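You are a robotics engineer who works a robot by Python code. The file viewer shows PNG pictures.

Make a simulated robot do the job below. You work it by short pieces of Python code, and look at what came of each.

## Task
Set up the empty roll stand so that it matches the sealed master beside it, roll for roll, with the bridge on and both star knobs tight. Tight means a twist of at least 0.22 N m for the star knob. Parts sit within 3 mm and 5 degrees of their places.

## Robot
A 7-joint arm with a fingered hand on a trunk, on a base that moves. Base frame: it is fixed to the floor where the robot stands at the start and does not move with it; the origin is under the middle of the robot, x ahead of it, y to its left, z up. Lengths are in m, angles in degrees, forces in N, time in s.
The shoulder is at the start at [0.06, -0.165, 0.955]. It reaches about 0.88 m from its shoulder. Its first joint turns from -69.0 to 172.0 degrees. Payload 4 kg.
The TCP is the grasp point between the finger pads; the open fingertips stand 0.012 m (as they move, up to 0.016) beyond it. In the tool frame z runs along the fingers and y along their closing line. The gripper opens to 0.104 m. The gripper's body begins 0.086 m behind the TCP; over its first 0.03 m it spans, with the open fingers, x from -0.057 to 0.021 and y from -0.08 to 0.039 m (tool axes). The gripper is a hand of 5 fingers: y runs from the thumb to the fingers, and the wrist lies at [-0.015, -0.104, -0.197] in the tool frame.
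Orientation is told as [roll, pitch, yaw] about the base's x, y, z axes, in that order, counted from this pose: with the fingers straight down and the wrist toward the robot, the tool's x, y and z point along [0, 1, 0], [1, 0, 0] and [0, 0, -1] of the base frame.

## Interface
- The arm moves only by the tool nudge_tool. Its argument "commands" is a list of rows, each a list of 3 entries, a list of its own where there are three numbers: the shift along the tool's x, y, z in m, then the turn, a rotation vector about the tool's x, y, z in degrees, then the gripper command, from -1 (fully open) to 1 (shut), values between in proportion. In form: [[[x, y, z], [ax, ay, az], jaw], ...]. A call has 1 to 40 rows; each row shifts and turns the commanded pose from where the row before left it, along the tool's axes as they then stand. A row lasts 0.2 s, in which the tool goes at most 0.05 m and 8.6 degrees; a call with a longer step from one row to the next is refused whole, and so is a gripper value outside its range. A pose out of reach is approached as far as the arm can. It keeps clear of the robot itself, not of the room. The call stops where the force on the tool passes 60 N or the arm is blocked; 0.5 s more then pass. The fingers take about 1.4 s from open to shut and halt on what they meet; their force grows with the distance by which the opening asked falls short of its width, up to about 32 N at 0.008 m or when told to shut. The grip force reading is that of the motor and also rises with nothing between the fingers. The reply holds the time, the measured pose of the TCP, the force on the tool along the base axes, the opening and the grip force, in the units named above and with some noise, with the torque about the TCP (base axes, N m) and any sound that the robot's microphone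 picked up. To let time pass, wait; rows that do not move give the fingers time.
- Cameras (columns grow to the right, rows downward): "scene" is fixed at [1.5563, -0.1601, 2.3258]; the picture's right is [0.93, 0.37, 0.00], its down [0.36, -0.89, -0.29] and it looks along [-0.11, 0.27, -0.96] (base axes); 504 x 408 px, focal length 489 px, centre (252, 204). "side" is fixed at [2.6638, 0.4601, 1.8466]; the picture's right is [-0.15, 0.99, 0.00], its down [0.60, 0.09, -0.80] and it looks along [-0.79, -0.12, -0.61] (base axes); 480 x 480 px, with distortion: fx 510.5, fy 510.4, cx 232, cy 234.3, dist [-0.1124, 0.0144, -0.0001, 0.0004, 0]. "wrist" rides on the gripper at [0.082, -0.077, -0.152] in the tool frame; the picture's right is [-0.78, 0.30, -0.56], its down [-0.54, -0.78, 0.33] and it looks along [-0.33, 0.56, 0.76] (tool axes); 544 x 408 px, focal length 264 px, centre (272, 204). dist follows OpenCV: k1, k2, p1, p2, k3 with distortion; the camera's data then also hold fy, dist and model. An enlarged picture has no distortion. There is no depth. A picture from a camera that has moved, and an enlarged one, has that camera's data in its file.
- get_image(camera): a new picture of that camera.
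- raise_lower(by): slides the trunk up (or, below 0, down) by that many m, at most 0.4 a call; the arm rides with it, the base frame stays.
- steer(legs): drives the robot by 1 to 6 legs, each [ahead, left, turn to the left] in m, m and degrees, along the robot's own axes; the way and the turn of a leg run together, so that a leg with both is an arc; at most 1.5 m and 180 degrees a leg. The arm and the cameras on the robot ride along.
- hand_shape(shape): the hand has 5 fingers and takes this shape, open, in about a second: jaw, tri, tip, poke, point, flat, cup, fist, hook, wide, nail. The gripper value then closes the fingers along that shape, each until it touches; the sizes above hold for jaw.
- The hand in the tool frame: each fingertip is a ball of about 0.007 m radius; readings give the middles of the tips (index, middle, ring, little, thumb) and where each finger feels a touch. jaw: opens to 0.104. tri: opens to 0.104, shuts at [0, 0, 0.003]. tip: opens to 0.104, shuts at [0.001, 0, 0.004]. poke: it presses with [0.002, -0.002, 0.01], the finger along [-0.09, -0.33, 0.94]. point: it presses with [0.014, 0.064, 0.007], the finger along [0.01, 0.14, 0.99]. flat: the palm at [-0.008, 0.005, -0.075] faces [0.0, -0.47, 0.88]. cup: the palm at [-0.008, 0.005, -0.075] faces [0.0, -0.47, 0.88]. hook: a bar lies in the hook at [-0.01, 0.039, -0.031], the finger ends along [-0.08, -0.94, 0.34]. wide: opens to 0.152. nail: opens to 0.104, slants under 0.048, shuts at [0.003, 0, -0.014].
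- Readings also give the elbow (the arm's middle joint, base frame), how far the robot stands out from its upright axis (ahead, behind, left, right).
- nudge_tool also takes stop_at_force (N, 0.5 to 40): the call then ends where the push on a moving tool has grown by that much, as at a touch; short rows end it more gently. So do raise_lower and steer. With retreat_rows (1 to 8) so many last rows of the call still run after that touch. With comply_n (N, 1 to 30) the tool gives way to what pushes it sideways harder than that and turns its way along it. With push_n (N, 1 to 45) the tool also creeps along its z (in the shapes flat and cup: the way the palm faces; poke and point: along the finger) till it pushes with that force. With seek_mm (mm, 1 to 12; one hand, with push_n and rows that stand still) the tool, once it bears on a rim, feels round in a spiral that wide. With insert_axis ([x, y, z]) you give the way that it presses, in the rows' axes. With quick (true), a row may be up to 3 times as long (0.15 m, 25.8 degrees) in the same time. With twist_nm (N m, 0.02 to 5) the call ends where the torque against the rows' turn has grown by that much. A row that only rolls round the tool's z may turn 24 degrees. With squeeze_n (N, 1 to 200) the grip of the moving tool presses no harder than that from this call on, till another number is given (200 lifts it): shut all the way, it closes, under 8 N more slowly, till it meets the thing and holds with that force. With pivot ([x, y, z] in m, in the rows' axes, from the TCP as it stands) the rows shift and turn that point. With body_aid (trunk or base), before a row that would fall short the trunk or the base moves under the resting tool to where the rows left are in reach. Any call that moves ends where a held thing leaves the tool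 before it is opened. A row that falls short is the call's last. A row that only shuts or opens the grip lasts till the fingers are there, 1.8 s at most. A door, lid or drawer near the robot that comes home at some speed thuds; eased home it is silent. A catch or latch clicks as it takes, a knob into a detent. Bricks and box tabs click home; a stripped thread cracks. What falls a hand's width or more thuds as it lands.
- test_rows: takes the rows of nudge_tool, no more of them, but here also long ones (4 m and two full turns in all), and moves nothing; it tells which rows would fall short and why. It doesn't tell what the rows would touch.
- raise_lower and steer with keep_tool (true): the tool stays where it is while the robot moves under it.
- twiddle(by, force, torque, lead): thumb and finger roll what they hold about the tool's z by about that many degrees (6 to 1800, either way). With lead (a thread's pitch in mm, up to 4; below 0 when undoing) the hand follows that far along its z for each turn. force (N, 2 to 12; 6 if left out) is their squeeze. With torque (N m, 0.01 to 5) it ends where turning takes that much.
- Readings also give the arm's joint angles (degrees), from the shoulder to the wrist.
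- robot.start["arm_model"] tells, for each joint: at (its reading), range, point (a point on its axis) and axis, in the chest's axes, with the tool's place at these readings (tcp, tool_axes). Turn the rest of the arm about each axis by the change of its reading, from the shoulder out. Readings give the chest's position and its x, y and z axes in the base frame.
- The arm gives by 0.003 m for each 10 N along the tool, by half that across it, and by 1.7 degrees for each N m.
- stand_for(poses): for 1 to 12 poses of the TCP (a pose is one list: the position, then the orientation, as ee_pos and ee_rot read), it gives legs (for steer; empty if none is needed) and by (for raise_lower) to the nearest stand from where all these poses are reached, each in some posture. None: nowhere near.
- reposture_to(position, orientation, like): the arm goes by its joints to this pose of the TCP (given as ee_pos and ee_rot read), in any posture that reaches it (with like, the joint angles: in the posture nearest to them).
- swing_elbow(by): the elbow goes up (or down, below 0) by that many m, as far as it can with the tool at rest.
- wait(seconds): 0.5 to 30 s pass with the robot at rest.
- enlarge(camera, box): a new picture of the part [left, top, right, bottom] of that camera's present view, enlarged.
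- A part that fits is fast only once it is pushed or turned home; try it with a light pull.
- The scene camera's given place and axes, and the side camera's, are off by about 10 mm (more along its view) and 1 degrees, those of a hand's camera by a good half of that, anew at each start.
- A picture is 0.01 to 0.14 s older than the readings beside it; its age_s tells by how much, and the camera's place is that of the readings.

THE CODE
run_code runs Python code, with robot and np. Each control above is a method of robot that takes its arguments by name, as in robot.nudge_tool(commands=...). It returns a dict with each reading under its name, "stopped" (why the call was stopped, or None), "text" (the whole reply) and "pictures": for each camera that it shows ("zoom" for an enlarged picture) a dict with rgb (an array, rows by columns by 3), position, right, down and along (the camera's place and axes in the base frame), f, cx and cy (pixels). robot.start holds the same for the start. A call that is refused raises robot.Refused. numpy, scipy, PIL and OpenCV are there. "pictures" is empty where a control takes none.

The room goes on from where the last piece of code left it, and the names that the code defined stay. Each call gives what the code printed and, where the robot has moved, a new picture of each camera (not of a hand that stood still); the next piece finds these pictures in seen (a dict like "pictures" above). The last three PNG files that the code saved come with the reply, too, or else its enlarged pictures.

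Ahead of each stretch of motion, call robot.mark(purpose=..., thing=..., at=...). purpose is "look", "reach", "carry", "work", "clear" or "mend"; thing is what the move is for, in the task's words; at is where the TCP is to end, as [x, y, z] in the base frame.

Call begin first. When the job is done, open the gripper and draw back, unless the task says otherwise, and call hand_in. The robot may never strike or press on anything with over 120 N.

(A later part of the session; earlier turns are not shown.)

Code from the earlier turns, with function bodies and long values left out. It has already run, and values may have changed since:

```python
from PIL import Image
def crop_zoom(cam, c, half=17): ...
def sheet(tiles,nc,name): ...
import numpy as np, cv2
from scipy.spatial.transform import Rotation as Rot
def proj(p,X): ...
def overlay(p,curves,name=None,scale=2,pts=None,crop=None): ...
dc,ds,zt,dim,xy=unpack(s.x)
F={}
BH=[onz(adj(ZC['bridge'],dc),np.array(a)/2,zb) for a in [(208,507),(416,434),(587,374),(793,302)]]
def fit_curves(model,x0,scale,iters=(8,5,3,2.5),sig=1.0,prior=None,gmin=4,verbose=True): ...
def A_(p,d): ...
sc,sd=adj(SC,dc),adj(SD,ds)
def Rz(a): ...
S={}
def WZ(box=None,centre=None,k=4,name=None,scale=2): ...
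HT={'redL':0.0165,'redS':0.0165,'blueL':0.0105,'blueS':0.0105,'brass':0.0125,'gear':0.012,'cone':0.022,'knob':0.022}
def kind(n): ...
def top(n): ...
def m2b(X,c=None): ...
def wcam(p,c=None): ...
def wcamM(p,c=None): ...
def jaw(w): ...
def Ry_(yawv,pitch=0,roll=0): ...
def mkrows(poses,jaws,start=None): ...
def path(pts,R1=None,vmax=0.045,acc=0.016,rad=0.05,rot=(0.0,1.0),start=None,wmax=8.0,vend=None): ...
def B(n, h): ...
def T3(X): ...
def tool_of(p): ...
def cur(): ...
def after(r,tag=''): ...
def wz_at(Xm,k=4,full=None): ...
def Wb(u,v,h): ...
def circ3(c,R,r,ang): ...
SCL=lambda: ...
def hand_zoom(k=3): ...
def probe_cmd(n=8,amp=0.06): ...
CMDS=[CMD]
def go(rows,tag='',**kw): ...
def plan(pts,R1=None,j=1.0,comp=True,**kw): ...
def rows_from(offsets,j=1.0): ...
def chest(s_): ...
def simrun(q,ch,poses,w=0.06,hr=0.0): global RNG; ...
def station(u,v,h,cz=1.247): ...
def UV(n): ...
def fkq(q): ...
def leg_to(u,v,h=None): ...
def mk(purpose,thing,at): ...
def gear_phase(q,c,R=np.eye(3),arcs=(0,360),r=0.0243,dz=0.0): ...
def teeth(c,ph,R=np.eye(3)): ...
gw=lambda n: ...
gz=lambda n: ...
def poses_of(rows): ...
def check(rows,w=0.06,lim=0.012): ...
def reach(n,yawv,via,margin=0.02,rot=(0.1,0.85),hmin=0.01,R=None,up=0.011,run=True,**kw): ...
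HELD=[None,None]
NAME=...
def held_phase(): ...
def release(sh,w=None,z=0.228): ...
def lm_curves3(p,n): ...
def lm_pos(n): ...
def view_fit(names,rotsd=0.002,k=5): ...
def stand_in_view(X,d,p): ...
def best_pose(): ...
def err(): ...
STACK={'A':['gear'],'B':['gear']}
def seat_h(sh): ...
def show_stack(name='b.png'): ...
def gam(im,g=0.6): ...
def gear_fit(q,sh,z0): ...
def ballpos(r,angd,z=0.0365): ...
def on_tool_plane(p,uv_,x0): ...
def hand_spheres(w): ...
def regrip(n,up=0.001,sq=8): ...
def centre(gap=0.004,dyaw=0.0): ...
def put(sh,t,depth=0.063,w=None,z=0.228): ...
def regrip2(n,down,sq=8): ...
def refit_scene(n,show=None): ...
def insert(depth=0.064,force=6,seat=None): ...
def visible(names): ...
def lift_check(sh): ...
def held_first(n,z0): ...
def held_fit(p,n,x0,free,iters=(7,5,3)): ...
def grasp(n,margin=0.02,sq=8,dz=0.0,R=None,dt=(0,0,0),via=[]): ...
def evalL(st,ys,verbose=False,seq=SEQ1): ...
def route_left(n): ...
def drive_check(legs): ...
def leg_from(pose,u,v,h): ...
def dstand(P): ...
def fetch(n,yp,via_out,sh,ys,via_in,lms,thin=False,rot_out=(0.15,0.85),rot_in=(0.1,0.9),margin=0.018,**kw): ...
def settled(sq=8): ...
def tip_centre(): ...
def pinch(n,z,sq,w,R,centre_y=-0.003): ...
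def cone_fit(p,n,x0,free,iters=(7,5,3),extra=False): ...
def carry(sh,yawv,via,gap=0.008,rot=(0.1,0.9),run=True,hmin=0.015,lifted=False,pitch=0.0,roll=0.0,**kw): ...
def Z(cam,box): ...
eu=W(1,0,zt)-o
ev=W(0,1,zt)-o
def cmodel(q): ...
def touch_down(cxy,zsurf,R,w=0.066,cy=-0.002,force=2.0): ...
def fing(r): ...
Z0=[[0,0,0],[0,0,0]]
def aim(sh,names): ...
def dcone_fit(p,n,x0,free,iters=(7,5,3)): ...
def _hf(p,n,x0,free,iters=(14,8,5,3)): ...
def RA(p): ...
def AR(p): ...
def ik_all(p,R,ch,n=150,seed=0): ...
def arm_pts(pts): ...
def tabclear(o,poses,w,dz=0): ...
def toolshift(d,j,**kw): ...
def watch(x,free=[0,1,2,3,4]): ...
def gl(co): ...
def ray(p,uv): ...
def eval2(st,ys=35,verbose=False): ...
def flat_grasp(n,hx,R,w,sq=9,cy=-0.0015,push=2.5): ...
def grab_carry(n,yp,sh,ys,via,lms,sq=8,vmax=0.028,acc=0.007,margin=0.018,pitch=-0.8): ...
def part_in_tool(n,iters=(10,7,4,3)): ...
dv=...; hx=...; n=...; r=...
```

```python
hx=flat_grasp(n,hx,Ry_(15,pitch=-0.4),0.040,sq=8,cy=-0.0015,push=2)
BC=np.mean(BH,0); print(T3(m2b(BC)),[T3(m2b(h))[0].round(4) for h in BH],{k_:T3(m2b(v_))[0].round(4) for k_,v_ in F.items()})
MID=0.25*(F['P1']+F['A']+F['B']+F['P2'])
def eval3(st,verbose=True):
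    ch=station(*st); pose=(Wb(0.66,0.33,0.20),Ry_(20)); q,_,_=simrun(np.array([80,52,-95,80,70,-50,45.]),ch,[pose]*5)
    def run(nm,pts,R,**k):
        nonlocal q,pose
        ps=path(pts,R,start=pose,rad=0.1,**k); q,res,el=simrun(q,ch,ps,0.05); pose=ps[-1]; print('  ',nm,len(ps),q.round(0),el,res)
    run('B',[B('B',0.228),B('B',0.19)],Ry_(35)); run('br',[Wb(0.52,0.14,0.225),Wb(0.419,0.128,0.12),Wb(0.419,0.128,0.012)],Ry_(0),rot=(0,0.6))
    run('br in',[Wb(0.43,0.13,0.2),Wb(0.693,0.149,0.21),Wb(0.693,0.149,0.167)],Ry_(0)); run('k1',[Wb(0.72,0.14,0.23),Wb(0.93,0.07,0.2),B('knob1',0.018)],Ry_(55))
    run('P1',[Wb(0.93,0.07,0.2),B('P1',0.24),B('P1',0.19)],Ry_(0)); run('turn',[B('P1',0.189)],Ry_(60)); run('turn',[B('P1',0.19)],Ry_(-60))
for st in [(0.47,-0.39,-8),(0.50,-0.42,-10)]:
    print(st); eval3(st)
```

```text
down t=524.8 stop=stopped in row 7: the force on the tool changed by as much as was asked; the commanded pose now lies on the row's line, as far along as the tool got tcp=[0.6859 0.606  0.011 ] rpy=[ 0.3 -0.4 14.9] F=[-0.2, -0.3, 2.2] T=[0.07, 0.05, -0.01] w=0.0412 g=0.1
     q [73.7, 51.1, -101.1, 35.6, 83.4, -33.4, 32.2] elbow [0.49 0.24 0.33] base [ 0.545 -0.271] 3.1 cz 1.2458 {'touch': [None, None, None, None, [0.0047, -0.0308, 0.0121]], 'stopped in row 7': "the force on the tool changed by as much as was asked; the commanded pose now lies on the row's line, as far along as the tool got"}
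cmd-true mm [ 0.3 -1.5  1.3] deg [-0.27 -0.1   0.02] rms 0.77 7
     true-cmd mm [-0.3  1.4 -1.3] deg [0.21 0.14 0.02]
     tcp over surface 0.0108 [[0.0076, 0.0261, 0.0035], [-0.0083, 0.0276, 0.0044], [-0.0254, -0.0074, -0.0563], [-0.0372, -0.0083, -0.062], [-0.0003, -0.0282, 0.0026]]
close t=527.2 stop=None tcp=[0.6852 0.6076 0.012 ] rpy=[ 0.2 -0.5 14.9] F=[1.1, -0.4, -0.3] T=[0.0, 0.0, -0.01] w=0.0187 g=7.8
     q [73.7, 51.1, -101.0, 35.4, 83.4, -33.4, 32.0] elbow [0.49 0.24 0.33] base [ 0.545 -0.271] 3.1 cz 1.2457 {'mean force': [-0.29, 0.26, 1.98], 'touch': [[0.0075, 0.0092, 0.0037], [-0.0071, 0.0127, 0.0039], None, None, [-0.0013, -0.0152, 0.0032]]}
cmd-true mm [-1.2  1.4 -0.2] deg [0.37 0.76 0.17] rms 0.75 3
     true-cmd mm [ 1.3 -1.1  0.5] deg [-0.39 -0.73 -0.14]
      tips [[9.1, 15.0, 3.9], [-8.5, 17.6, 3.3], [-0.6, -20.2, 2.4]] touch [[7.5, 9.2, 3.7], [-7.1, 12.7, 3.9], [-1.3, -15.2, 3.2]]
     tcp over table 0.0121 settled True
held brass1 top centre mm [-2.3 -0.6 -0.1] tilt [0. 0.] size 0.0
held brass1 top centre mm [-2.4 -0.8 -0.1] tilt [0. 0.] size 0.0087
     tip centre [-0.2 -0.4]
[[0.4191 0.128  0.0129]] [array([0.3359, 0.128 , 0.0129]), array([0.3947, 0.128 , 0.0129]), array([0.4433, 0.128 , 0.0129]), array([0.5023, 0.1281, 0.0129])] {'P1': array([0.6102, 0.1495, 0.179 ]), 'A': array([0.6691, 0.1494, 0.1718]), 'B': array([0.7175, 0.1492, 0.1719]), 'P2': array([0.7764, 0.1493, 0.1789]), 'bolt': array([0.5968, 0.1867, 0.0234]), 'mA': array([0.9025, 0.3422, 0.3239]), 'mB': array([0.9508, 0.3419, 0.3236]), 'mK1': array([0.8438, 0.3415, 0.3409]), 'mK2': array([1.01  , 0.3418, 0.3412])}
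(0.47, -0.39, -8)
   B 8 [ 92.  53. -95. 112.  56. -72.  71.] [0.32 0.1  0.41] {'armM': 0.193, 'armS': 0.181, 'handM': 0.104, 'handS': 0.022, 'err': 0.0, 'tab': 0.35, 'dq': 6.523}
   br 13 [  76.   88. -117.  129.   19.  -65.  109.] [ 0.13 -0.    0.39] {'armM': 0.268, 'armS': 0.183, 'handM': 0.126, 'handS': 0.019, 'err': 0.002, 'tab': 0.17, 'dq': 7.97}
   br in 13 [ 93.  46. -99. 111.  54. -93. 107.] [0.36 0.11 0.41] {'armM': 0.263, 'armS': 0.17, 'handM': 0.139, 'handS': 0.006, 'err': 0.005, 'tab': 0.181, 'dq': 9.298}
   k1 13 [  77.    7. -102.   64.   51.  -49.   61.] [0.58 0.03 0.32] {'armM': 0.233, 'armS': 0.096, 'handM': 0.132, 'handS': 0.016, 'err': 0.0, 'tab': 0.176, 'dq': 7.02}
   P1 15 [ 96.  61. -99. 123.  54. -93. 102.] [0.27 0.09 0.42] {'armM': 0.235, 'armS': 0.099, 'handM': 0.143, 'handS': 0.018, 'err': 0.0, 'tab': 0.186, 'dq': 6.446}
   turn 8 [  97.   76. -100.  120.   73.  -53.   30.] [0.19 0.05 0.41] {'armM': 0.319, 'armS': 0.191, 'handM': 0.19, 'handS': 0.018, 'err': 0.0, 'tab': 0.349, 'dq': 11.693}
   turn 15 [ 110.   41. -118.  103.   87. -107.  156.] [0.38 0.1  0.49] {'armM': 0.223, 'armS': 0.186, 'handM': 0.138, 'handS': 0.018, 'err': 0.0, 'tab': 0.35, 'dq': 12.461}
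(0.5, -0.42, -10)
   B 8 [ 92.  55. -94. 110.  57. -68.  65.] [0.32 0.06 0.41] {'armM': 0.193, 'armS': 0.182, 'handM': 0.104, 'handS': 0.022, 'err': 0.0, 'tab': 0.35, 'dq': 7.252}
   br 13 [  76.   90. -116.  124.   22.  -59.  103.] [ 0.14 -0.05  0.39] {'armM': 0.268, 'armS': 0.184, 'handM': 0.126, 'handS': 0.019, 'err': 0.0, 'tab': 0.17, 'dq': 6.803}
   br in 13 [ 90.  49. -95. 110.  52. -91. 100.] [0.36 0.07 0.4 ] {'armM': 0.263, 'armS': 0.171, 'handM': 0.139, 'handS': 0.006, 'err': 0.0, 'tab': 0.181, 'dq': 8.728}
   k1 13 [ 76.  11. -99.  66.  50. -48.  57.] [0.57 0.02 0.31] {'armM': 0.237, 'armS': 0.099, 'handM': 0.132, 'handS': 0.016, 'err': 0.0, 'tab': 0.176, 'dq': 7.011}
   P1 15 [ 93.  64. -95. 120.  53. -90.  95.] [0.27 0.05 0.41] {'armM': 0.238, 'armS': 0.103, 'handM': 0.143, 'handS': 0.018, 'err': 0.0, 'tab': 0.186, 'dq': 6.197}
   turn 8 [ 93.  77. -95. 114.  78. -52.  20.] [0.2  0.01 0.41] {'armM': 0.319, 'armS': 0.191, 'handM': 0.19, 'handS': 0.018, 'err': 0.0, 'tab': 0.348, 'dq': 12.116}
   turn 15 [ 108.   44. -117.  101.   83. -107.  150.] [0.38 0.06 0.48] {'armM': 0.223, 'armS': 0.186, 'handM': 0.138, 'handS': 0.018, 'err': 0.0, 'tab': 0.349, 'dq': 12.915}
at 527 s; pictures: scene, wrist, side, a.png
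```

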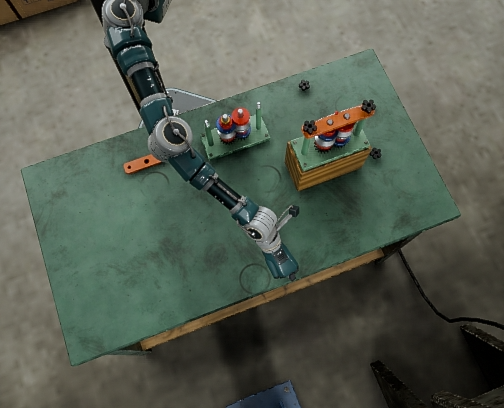

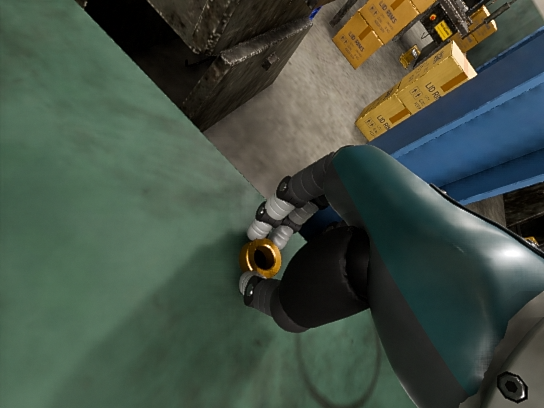

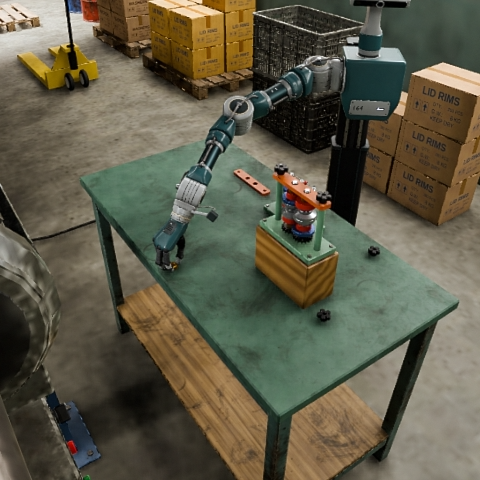

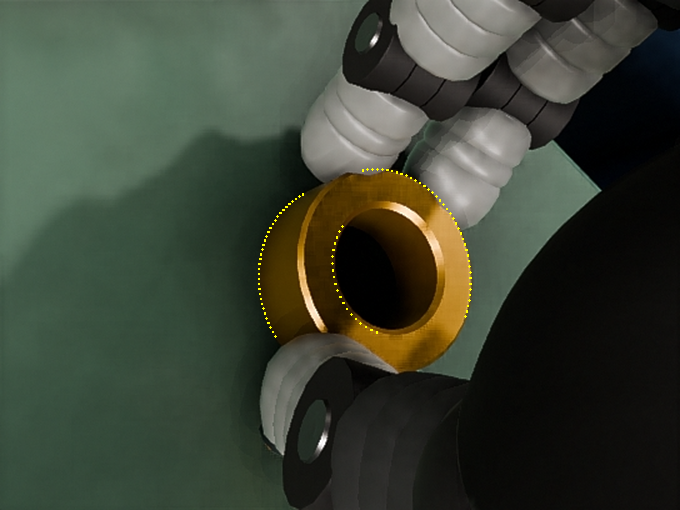

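```python
mk('carry',NAME[n],m2b(F['B'])-[0,0,0.014]); c,Rc=CMDS[0]
st=(c+[0,0,0.006],Rc); ps=path([c+[0,0,0.03],Wb(0.705,0.55,0.09)],Rc,start=st,rad=0.03,vmax=0.022,acc=0.006)
r=go(rows_from([[0,0,0.002],[0,0,0.006]])+mkrows(ps,[1.0]*len(ps),start=st),'lift'); fing(r)
x2,im=held_fit(hand_zoom(4),n,HELD[1],[0,1,3,4,5]); im.save('c.png')
lg=leg_to(0.465,-0.42); drive_check([lg])
if not r['stopped'] and settled(8) and abs(x2[0])<0.0035 and np.degrees(np.abs(x2[3:5])).max()<7:
    r=robot.steer(legs=[lg]); after(r,'drive'); CMDS[0]=probe_cmd(12); fing(r)
    HELD[1],im=held_fit(hand_zoom(4),n,x2,[0,1,3,4,5])
    r=carry('B',35,[Wb(0.665,0.30,0.225)],lifted=True,pitch=-0.6,vmax=0.024,acc=0.006,wmax=4)
    if r: fing(r); aim('B',['P2','botP2','botP1','knob1'])
```

```text
lift t=530.1 stop=None tcp=[0.7033 0.5492 0.0912] rpy=[ 0.1 -0.6 15. ] F=[-1.2, -0.3, -0.5] T=[0.0, 0.02, 0.03] w=0.0182 g=8.0
     q [85.6, 63.6, -103.1, 66.2, 64.1, -46.5, 54.1] elbow [0.43 0.24 0.38] base [ 0.545 -0.271] 3.1 cz 1.2458 {'touch': [[0.0076, 0.0089, 0.0035], [-0.0077, 0.0125, 0.004], None, None, [-0.0008, -0.0148, 0.0032]]}
     true-cmd mm [-1.8 -0.9 -0.5] deg [-0.37 -0.77 -0.12]
      tips [[9.1, 15.0, 3.9], [-8.3, 15.7, 4.6], [-0.6, -20.2, 2.4]] touch [[7.6, 8.9, 3.5], [-7.7, 12.5, 4.0], [-0.8, -14.8, 3.2]]
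held brass1 top centre mm [-2.4 -0.9 -0.1] tilt [2.2 0.8] size 0.0134
min clearance master, stand; base centre to table [0.062 0.118 0.312] end [ 0.465 -0.42 ] 3.1
drive t=532.2 stop=None tcp=[0.6227 0.4022 0.0903] rpy=[ 0.1 -0.5 14.9] F=[0.1, 0.3, -0.7] T=[0.0, -0.03, 0.03] w=0.0184 g=8.3
     q [85.5, 63.6, -103.2, 66.1, 64.1, -46.5, 54.1] elbow [0.35 0.09 0.38] base [ 0.466 -0.417] 2.9 cz 1.2455 {'touch': [[0.007, 0.0088, 0.0041], [-0.0069, 0.0108, 0.004], None, None, [-0.0002, -0.0153, 0.0025]]}
cmd-true mm [-0.5  0.3  0.6] deg [-0.01 -0.07  0.08] rms 0.92 12
      tips [[9.1, 15.0, 3.9], [-8.3, 15.7, 4.6], [-0.3, -21.2, 3.5]] touch [[7.0, 8.8, 4.1], [-6.9, 10.8, 4.0], [-0.2, -15.3, 2.5]]
held brass1 top centre mm [-2.2 -1.1 -0.1] tilt [1.7 0.8] size 0.013
sim [  97.   68. -100.  114.   56.  -70.   70.] [0.32 0.09 0.42] {'armM': 0.193, 'armS': 0.135, 'handM': 0.106, 'handS': 0.012, 'err': 0.0, 'tab': 0.252, 'dq': 3.959}
18 rows: every row is in reach
carry t=536.2 stop=None tcp=[0.7189 0.1479 0.1908] rpy=[-0.1 -0.6 35. ] F=[-0.4, -0.3, -1.0] T=[0.0, 0.0, 0.01] w=0.0182 g=7.9
     q [98.1, 67.7, -100.6, 115.0, 56.2, -70.6, 70.2] elbow [0.32 0.09 0.41] base [ 0.466 -0.417] 2.9 cz 1.2423 {'touch': [[0.0067, 0.0095, 0.004], [-0.0075, 0.0109, 0.0039], None, None, [-0.0003, -0.0148, 0.0031]]}
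     true-cmd mm [-2.3  0.  -1.1] deg [-0.02  0.08  0.02]
      tips [[9.1, 15.0, 3.9], [-8.3, 15.7, 4.6], [-0.3, -21.2, 3.5]] touch [[6.7, 9.5, 4.0], [-7.5, 10.9, 3.9], [-0.3, -14.8, 3.1]]
held brass1 top centre mm [-2.3 -1.  -0.1] tilt [ 2.7 -0.5] size 0.0115
['P2', 'botP2', 'botP1']
fit med res 0.59 n 92 / 120
3dof [ 0.4 -1.   0.5] 6dof [-1.   0.6  1.1] [-0.22 -0.31 -0.15]
shaft top - part bottom mm [ 2.1  0.3 -8.2] axis tilt deg [-2.2 -0.1]
at 536 s; pictures: scene, wrist, side, c.png, a.png
```

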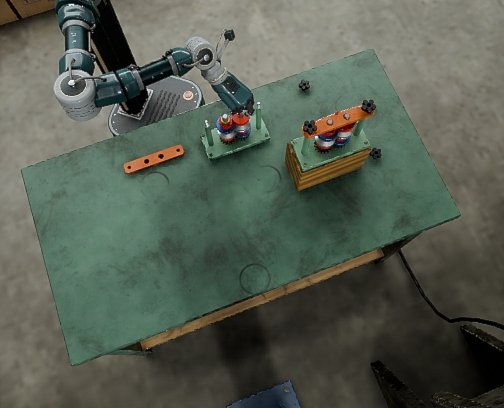

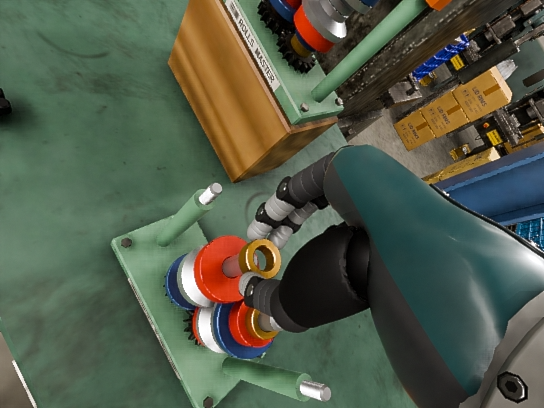

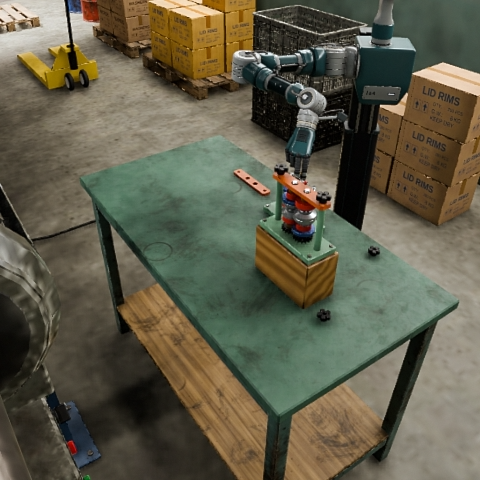

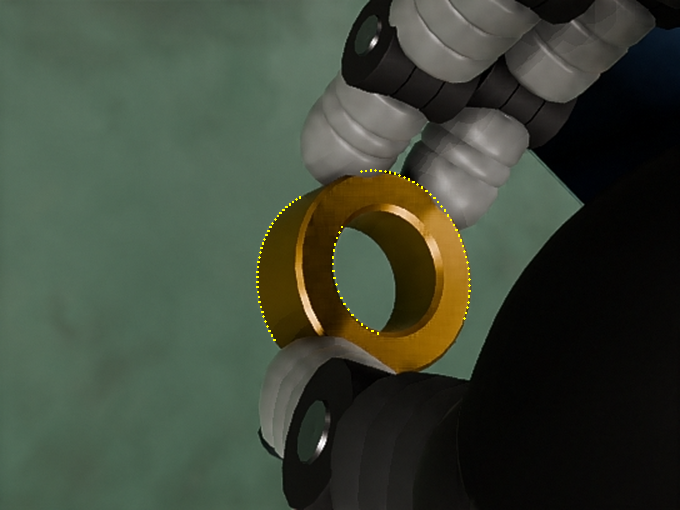

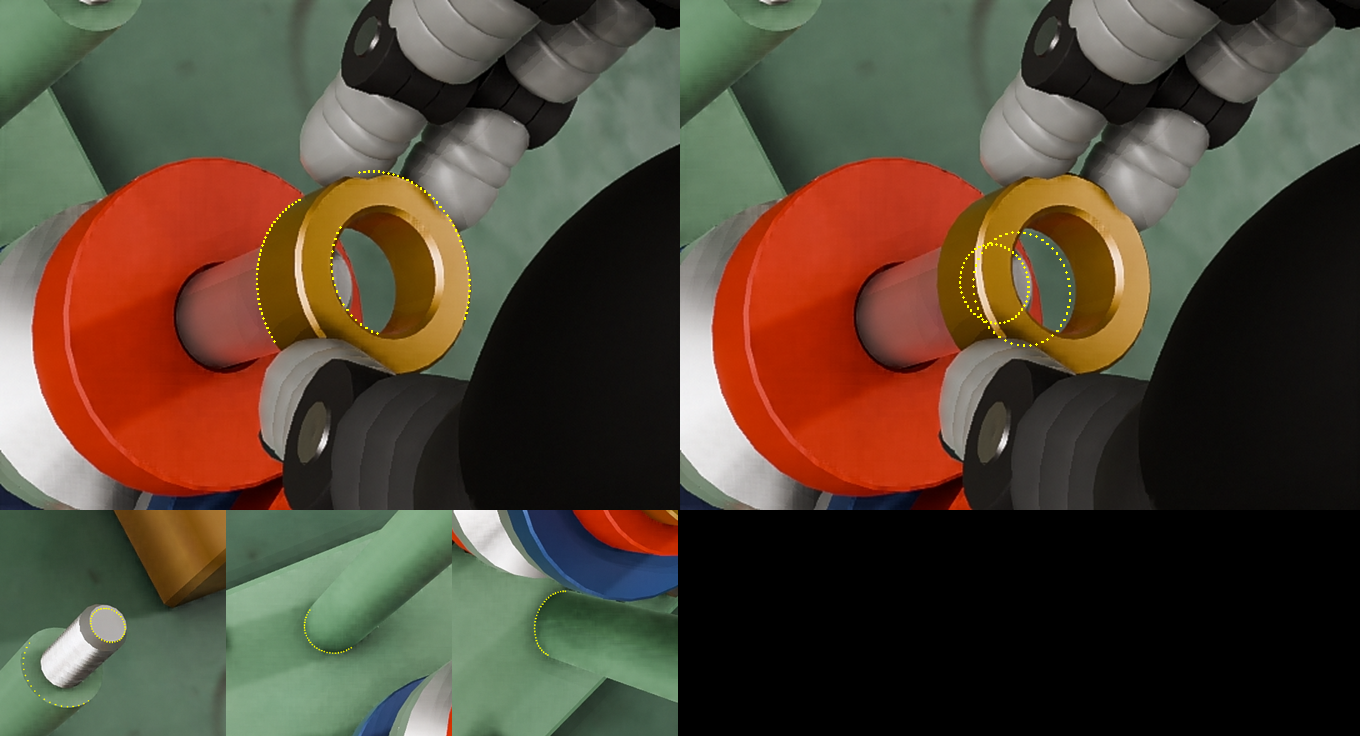

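```python
print(put('B','brass',depth=0.014,w=0.042)); print(STACK)
qf=wcamM(S['full'])
pm=wz_at(np.r_[0.5*(F['mA']+F['mB'])[:2],zt+0.24],2.5)
p1,_=crop_zoom('scene',proj(sc,np.r_[0.5*(F['mA']+F['mB'])[:2],zt+0.25])[0]); p2,_=crop_zoom('scene',proj(sc,np.r_[0.5*(F['A']+F['B'])[:2],zt+0.095])[0]); p3,_=crop_zoom('side',proj(sd,np.r_[0.5*(F['mA']+F['mB'])[:2],zt+0.25])[0])
sheet([Image.fromarray(x_['rgb']).resize((504,408)) if i<2 else Image.fromarray(x_['rgb']).crop((0,36,480,444)).resize((504,428)).crop((0,0,504,408)) for i,x_ in enumerate((p2,p1,p3))],3,'a.png')
```

```text
insert t=538.3 stop=None tcp=[0.7209 0.149  0.159 ] rpy=[-0.  -0.4 35. ] F=[-0.1, -0.1, -0.6] T=[0.05, 0.0, -0.01] w=0.0182 g=8.3
     q [94.0, 67.1, -101.7, 114.1, 52.0, -67.5, 72.7] elbow [0.33 0.08 0.41] base [ 0.466 -0.417] 2.9 cz 1.2423 {'touch': [[0.0069, 0.0093, 0.004], [-0.0074, 0.012, 0.0042], None, None, [0.0001, -0.0145, 0.0034]]}
     true-cmd mm [-1.   0.2  1.1] deg [0.01 0.15 0.  ]
release t=541.1 stop=None tcp=[0.7225 0.1503 0.2286] rpy=[ 0.  -0.5 35.1] F=[0.3, -0.7, 1.3] T=[0.0, 0.0, -0.01] w=0.0406 g=0.1
     q [100.5, 67.1, -97.3, 114.0, 60.3, -74.1, 67.2] elbow [0.33 0.09 0.43] base [ 0.466 -0.417] 2.9 cz 1.2449 
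     true-cmd mm [ 0.9  0.2 -1.1] deg [0.04 0.11 0.03]
True
{'A': ['gear', 'brass', 'blueS', 'redL', 'coneUp', 'coneDn', 'blueL', 'redS', 'brass'], 'B': ['gear', 'brass', 'blueL', 'redS', 'coneDn', 'coneUp', 'blueS', 'redL', 'brass']}
at 541 s; pictures: scene, wrist, side, c.png, b.png, a.png
```

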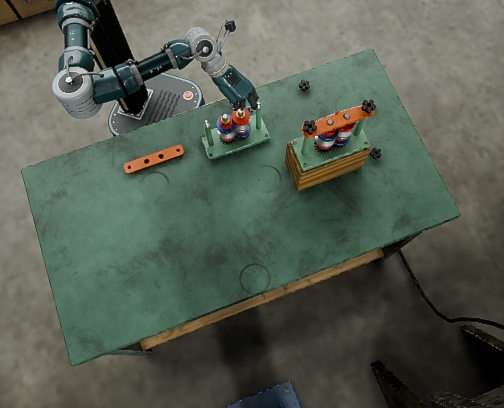

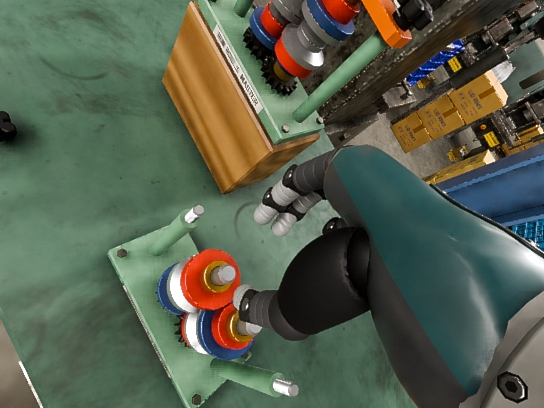

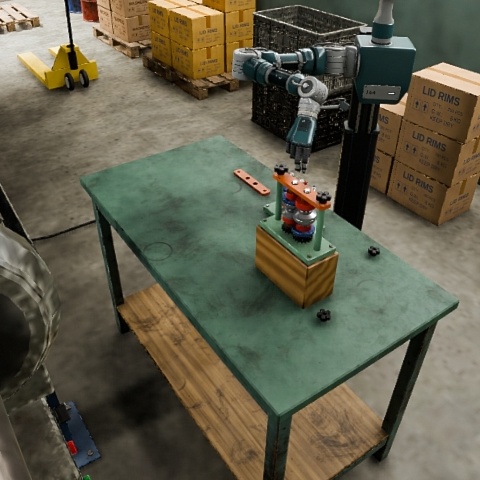

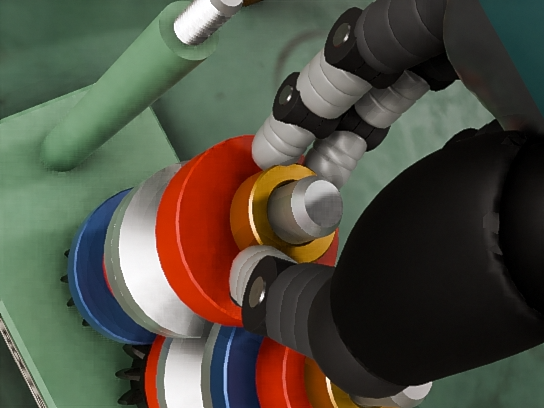

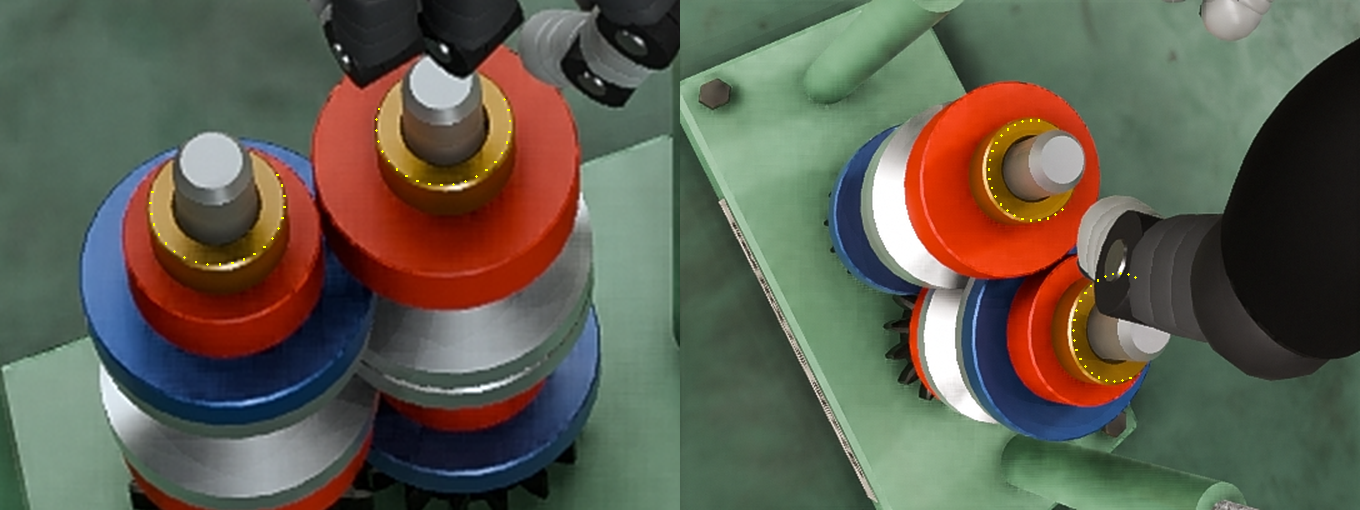

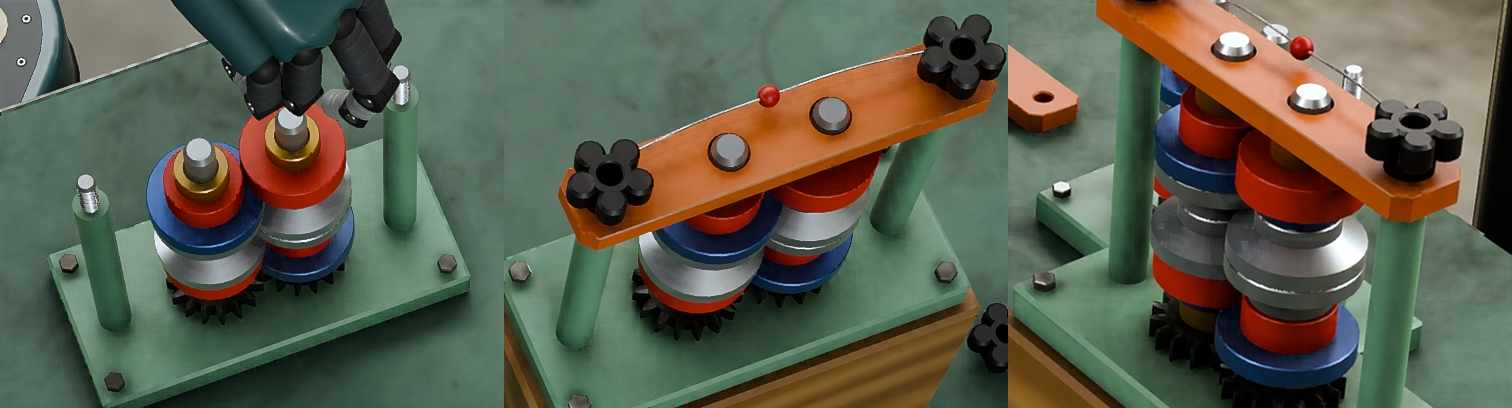

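```python
BCm=np.mean(BH,0)
pb,_=crop_zoom('scene',proj(sc,BCm)[0]); qb=A_(pb,dc); pb2,_=crop_zoom('side',proj(sd,BCm)[0]); qb2=A_(pb2,ds)
def br_curves(c,R,k=1.0,g=None,holes=(0,1,2,3),edges=True):
    """bridge top centre c, axes R (x along it, z up); g = half width, r small, r large, half length"""
    hw,r1,r2,hl=BG if g is None else g; o=[]; a_=np.linspace(0,6.2,36)
    for i in holes: o.append(circ3(c+R@[BX[i]*k,0,0],R,(r1 if i in(0,3) else r2)*k,a_))
    if edges:
        for s in(1,-1): o.append(c+np.linspace([-0.085,s*hw,0],[0.085,s*hw,0],40)*k@R.T)
        for s in(1,-1): o.append(c+np.linspace([s*hl,-0.008,0],[s*hl,0.008,0],10)*k@R.T)
    return o
BX=[-0.0832,-0.0243,0.0243,0.0832]; RU=np.column_stack([eu,-ev,[0,0,1]]); BG=[0.018,0.0055,0.0085,0.0975]
def mdl(x): return [(qb,C) for C in br_curves(BCm+[x[0],x[1],0],Rz(np.degrees(x[2]))@RU,g=x[3:7])]
xb_=fit_curves(mdl,np.r_[0,0,0,BG],0.001,iters=(6,4,3)); print(xb_*1000)
im1=overlay(qb,[C for _,C in mdl(xb_)],scale=2); im2=overlay(qb2,br_curves(BCm+[xb_[0],xb_[1],0],Rz(np.degrees(xb_[2]))@RU,g=xb_[3:7]),scale=1.7)
Sx=Image.new('RGB',(1008+816,816)); Sx.paste(im1,(0,0)); Sx.paste(im2,(1008,0)); Sx.save('a.png')
```

```text
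fit med res 0.29 n 244 / 244
[ 0.3927 -0.2098 -1.5205 18.1281  5.9783  8.8022 99.3618]
at 541 s; pictures: a.png
```

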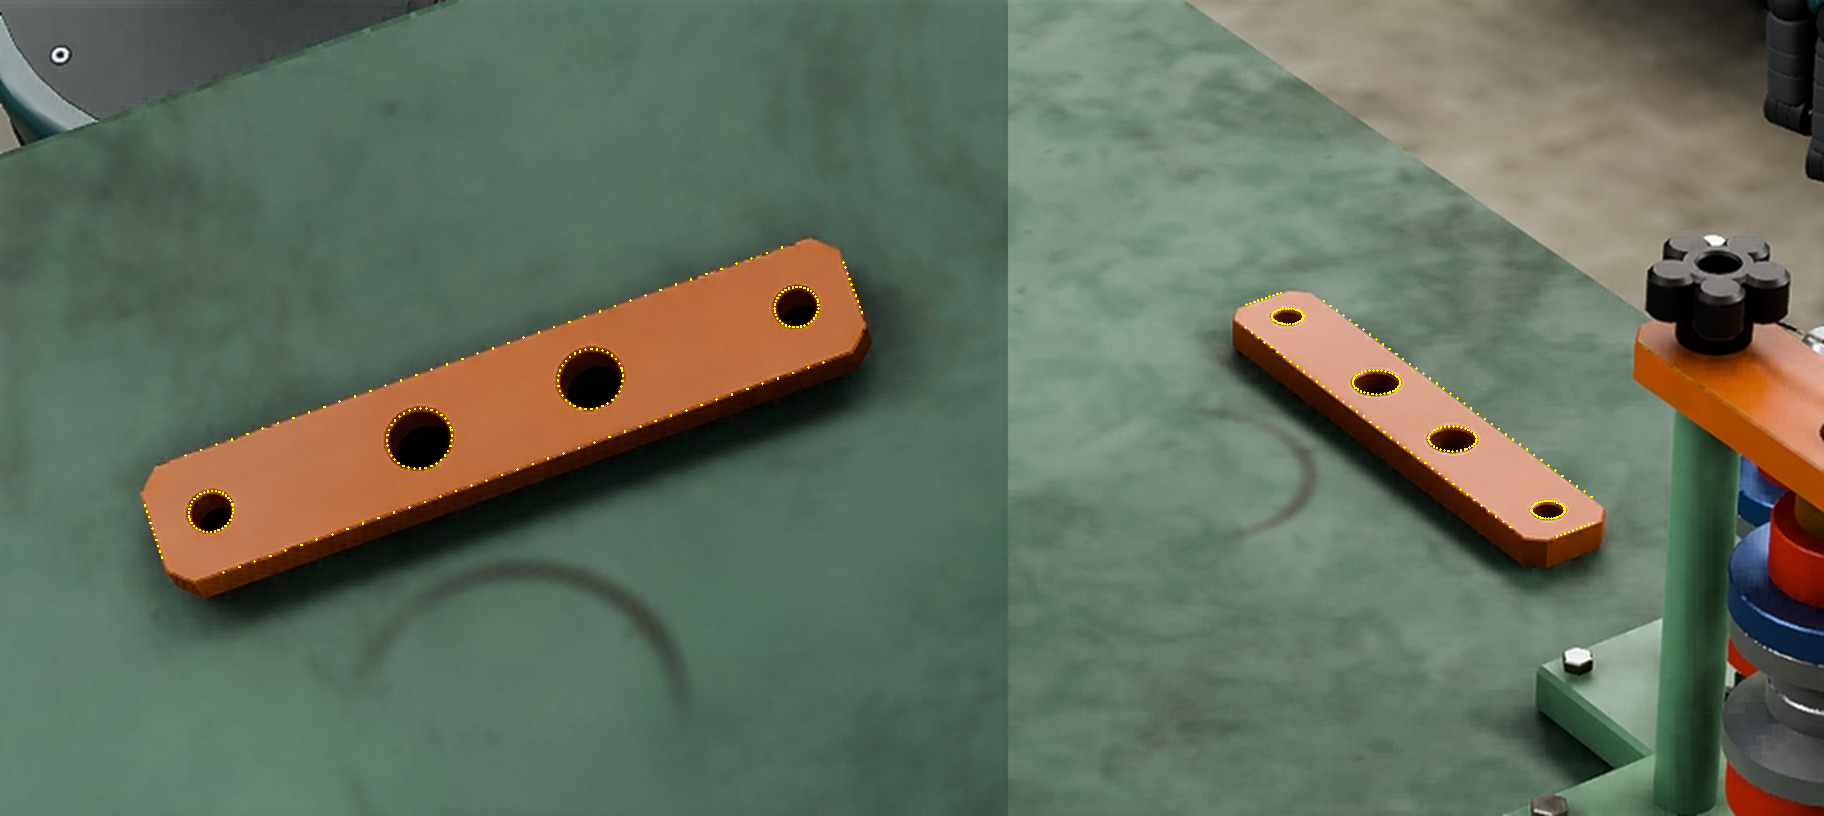

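```python
BG=[0.0181,0.006,0.0088,0.0993]; BCm=BCm+[xb_[0],xb_[1],0]; BRc=m2b(BCm); zsB=m2b(np.r_[BCm[:2],zt])[2]; print(T3(BRc),zsB)
tgt=np.r_[BRc[:2],zsB+0.028]+Ry_(0)@[0,0.002,0]; mk('reach','bridge',np.r_[tgt[:2],zsB+0.012])
rows=plan([Wb(0.50,0.14,0.228),tgt+[0,0,0.08],tgt],Ry_(0,pitch=-0.5),j=jaw(0.052),comp=False,rad=0.1,rot=(0.0,0.7)); ok,res=check(rows,0.052)
def br_tool_fit(x0,free,iters=(10,6,4,3),show=None,pics=None):
    """bridge top centre (3) and rotation vector (3) in the tool frame, from two wrist enlargements"""
    x0=np.array(x0,float); k=SCL(); t,R=cur(); qf=wcam(S['full']); F0=np.diag([1.,-1,-1])
    def frame(x,t,R): return t+R@x[:3],R@Rot.from_rotvec(x[3:6]).as_matrix()@F0
    c,Rb=frame(x0,t,R)
    ps_=pics or [WZ(centre=proj(qf,c+Rb@[0.083*k,0,0])[0],k=4),WZ(centre=proj(qf,c+Rb@[0.028*k,0,0])[0],k=4)]
    def fullx(y): x=x0.copy(); x[free]=y; return x
    def model(y):
        o=[]; hw,r1,r2,hl=BG; a_=np.linspace(0,6.2,36)
        for i,p in enumerate(ps_):
            q=wcam(p); c,Rb=frame(fullx(y),*tool_of(p)); L=lambda a,b,m:c+np.linspace(a,b,m)*k@Rb.T
            if i==0: Cs=[circ3(c+Rb@[BX[3]*k,0,0],Rb,r1*k,a_),L([0.062,-hw,0],[0.092,-hw,0],20),L([hl,-0.011,0],[hl,0.011,0],14),L([0.062,hw,-0.013],[0.092,hw,-0.013],20)]
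            else: Cs=[circ3(c+Rb@[BX[2]*k,0,0],Rb,r2*k,a_),L([0.022,-hw,0],[0.055,-hw,0],20),L([0.022,hw,-0.013],[0.055,hw,-0.013],20)]
            o+=[(q,C) for C in Cs]
        return o
    y=fit_curves(model,x0[free],0.001,iters=iters,gmin=2); x=fullx(y); M=model(y)
    print('bridge in tool mm',(x[:3]*1000).round(1),'deg',np.degrees(x[3:]).round(2))
    if show: sheet([overlay(wcam(p),[C for q,C in M if q['_src'] is p],scale=1.25) for p in ps_],2,show)
    return x
if ok:
    r=go(rows,'reach'); tb,Rt=best_pose(); x0=np.r_[Rt.T@(BRc-tb),0.009,0,0]; print(x0)
    xB=br_tool_fit(x0,[0,1,5],show='a.png')
```

```text
[[0.4192 0.1284 0.0129]] 0.8504873750328171
sim [  91.  107. -128.  130.   21.  -63.  101.] [ 0.13 -0.04  0.39] {'armM': 0.274, 'armS': 0.195, 'handM': 0.134, 'handS': 0.043, 'err': 0.0, 'tab': 0.185, 'dq': 7.096}
13 rows: every row is in reach
reach t=544.6 stop=None tcp=[0.4196 0.1312 0.0291] rpy=[ 0.2 -0.5  0. ] F=[-0.1, 0.4, -0.3] T=[0.0, 0.0, 0.02] w=0.0506 g=0.1
     q [81.0, 105.2, -119.6, 130.6, 21.5, -62.2, 104.0] elbow [ 0.13 -0.04  0.4 ] base [ 0.466 -0.417] 2.9 cz 1.2409 
     true-cmd mm [ 1.1 -0.3  0.6] deg [ 0.19 -0.18  0.01]
[-0.0006 -0.0031  0.0158  0.009   0.      0.    ]
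fit med res 0.62 n 141 / 166
bridge in tool mm [ 0.3 -2.2 15.8] deg [ 0.52  0.   -0.21]
at 545 s; pictures: scene, wrist, side, a.png
```

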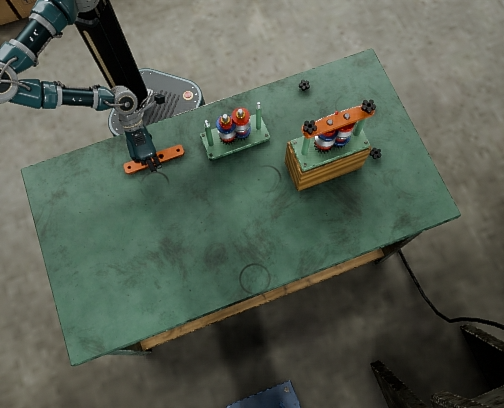

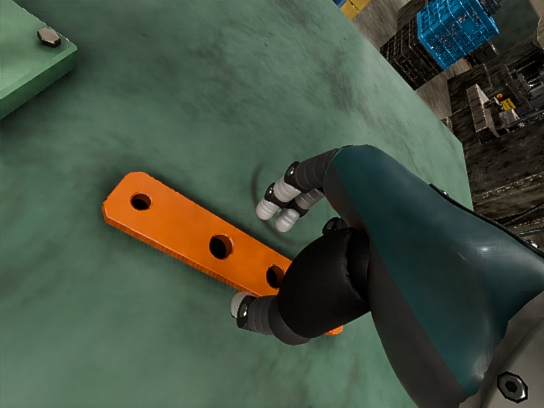

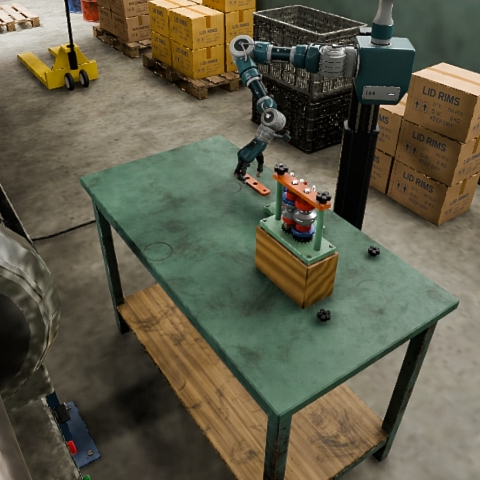

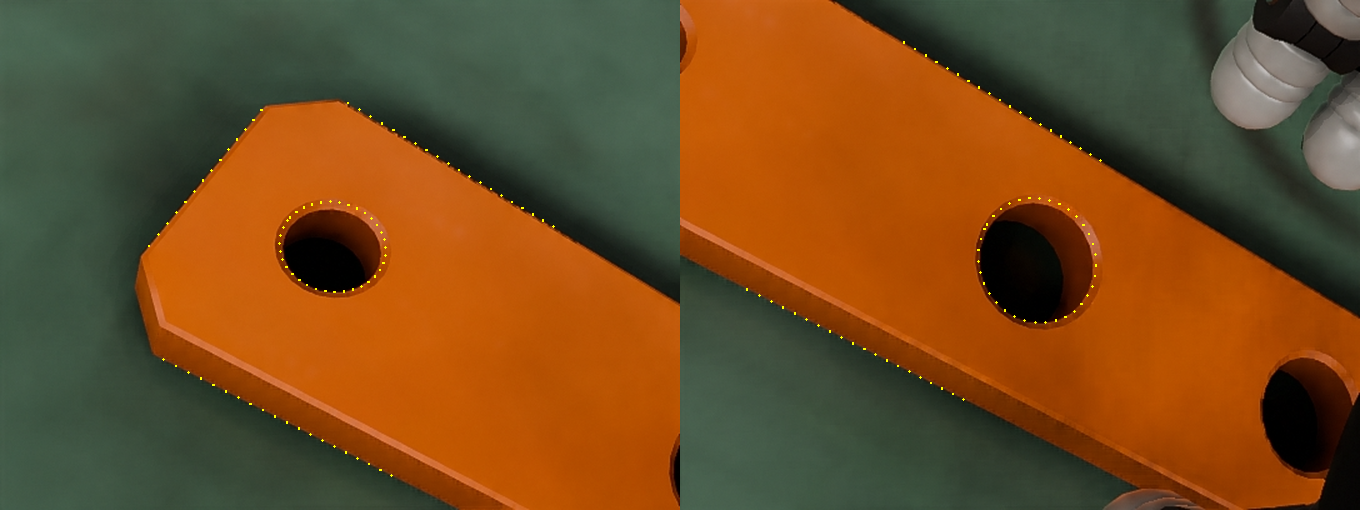

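```python
def br_tool_fit(x0,free,iters=(10,6,4,3),show=None,pics=None,holes=True):
    x0=np.array(x0,float); k=SCL(); t,R=cur(); qf=wcam(S['full']); F0=np.diag([1.,-1,-1])
    def frame(x,t,R): return t+R@x[:3],R@Rot.from_rotvec(x[3:6]).as_matrix()@F0
    c,Rb=frame(x0,t,R)
    ps_=pics or [WZ(centre=proj(qf,c+Rb@[0.083*k,0,0])[0],k=4),WZ(centre=proj(qf,c+Rb@[0.030*k,0,0])[0],k=4)]
    def fullx(y): x=x0.copy(); x[free]=y; return x
    def model(y):
        o=[]; hw,_,_,hl=BG; a_=np.linspace(0,6.2,36)
        for i,p in enumerate(ps_):
            q=wcam(p); c,Rb=frame(fullx(y),*tool_of(p)); L=lambda a,b,m:c+np.linspace(a,b,m)*k@Rb.T
            if i==0: Cs=[L([0.062,-hw,-0.0008],[0.092,-hw,-0.0008],20),L([hl,-0.011,-0.0008],[hl,0.011,-0.0008],14),L([0.062,hw,-0.0122],[0.092,hw,-0.0122],20),circ3(c+Rb@[BX[3]*k,0,-0.0009],Rb,0.0056*k,a_)]
            else: Cs=[L([0.024,-hw,-0.0008],[0.055,-hw,-0.0008],20),L([0.024,hw,-0.0122],[0.055,hw,-0.0122],20),circ3(c+Rb@[BX[2]*k,0,-0.0009],Rb,0.0084*k,a_)]
            o+=[(q,C) for C in (Cs if holes else Cs[:-1])]
        return o
    y=fit_curves(model,x0[free],0.001,iters=iters,gmin=2); x=fullx(y); M=model(y)
    print('bridge in tool mm',(x[:3]*1000).round(1),'deg',np.degrees(x[3:]).round(2))
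    if show: sheet([overlay(wcam(p),[C for q,C in M if q['_src'] is p],scale=1.25) for p in ps_],2,show)
    return x
xB=br_tool_fit(xB,[0,1,5],iters=(5,3,2.5)); xB6=br_tool_fit(xB,[0,1,2,4,5],iters=(4,3,2.5),show='c.png')
tb,Rt=best_pose(); c=0.6*(tb+Rt@xB[:3])+0.4*BRc
r=touch_down(c[:2],zsB,Ry_(0,pitch=-0.4),w=0.048,cy=-0.0018)
r=go([Z0+[jaw(0.048)]]*1+[Z0+[1.0]]*5,'close',squeeze_n=16,push_n=2); fing(r)
if not settled(16): r=go([Z0+[1.0]]*3,'close',squeeze_n=16); fing(r)
tb,Rt=best_pose(); xB0=br_tool_fit(np.r_[Rt.T@(np.r_[c[:2],BRc[2]]-tb),0.007,0,0],[0,1,5]); xB0=br_tool_fit(xB0,[0,1,2,4,5],iters=(4,3,2.5),show='a.png')
if settled(16):
    mk('carry','bridge',m2b(np.r_[MID[:2],zt+0.167]))
    r=go(rows_from([[0,0,0.0015],[0,0,0.004],[0,0,0.007],[0,0,0.009]])+[Z0+[1.0]]*3,'lift'); fing(r)
    xB1=br_tool_fit(xB0,[0,1,2,4,5],iters=(14,8,5,3),show='b.png')
```

```text
fit med res 0.55 n 165 / 166
bridge in tool mm [ 0.1 -2.3 15.8] deg [ 0.52  0.   -0.26]
fit med res 0.27 n 166 / 166
bridge in tool mm [ 0.2 -2.6 15. ] deg [ 0.52  0.29 -0.35]
down t=546.5 stop=stopped in row 7: the force on the tool changed by as much as was asked; the commanded pose now lies on the row's line, as far along as the tool got tcp=[0.4182 0.1306 0.0117] rpy=[-0.1 -0.1  0. ] F=[-0.2, -0.5, 1.0] T=[0.05, 0.0, 0.0] w=0.0481 g=0.0
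     q [80.0, 102.9, -121.7, 128.7, 19.5, -61.2, 106.9] elbow [ 0.14 -0.03  0.39] base [ 0.466 -0.417] 2.9 cz 1.2409 {'touch': [None, None, None, None, [0.0024, -0.036, 0.0121]], 'stopped in row 7': "the force on the tool changed by as much as was asked; the commanded pose now lies on the row's line, as far along as the tool got"}
cmd-true mm [ 0.4  1.3 -0.4] deg [-0.4  -0.14 -0.08] rms 0.88 8
     true-cmd mm [-0.3 -1.3  0.5] deg [0.4  0.11 0.08]
     tcp over surface 0.0117 [[0.0083, 0.0303, 0.0036], [-0.009, 0.0319, 0.0042], [-0.025, -0.0064, -0.0558], [-0.0366, -0.0081, -0.0624], [-0.0001, -0.032, 0.0029]]
close t=548.5 stop=None tcp=[0.4182 0.1303 0.0116] rpy=[-0.1 -0.1 -0. ] F=[0.3, 0.8, -0.5] T=[0.03, 0.0, -0.01] w=0.0288 g=15.9
     q [80.0, 102.9, -121.7, 128.7, 19.3, -61.3, 107.0] elbow [ 0.14 -0.03  0.39] base [ 0.466 -0.417] 2.9 cz 1.2409 {'mean force': [0.0, 0.01, 1.19], 'touch': [[0.0084, 0.0164, 0.004], [-0.0085, 0.0163, 0.0045], None, None, [0.001, -0.021, 0.0039]]}
cmd-true mm [ 0.6 -0.1 -0.1] deg [-0.35 -0.23  0.05] rms 0.88 8
     true-cmd mm [-0.5  0.1  0.2] deg [ 0.29  0.21 -0.05]
      tips [[9.1, 20.6, 3.8], [-9.0, 19.4, 3.8], [0.3, -25.3, 2.9]] touch [[8.4, 16.4, 4.0], [-8.5, 16.3, 4.5], [1.0, -21.0, 3.9]]
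fit med res 0.52 n 164 / 166
bridge in tool mm [ 1.2 -2.3 -1.3] deg [ 0.4   0.   -0.14]
fit med res 0.29 n 165 / 166
bridge in tool mm [ 1.2 -2.3 -1.3] deg [ 0.4   0.75 -0.4 ]
lift t=550.2 stop=None tcp=[0.4195 0.1322 0.0206] rpy=[-0.2 -0.2 -0.1] F=[-0.2, 0.8, -6.3] T=[-0.02, -0.01, -0.02] w=0.0287 g=15.7
     q [80.1, 103.9, -120.2, 129.8, 20.6, -62.2, 105.4] elbow [ 0.14 -0.03  0.4 ] base [ 0.466 -0.417] 2.9 cz 1.2411 {'mean force': [-0.25, 0.22, -5.64], 'touch': [[0.0089, 0.0152, 0.0037], [-0.0088, 0.0158, 0.0041], None, None, [-0.0005, -0.0198, 0.0028]]}
     true-cmd mm [ 1.2 -0.5 -0.3] deg [ 0.23  0.17 -0.08]
      tips [[9.1, 20.6, 3.8], [-9.0, 19.4, 3.8], [0.3, -25.3, 2.9]] touch [[8.9, 15.2, 3.7], [-8.8, 15.8, 4.1], [-0.5, -19.8, 2.8]]
fit med res 0.28 n 165 / 166
bridge in tool mm [ 1.1 -2.3 -0.8] deg [ 0.4   0.46 -0.63]
at 550 s; pictures: scene, wrist, side, c.png, a.png, b.png
```

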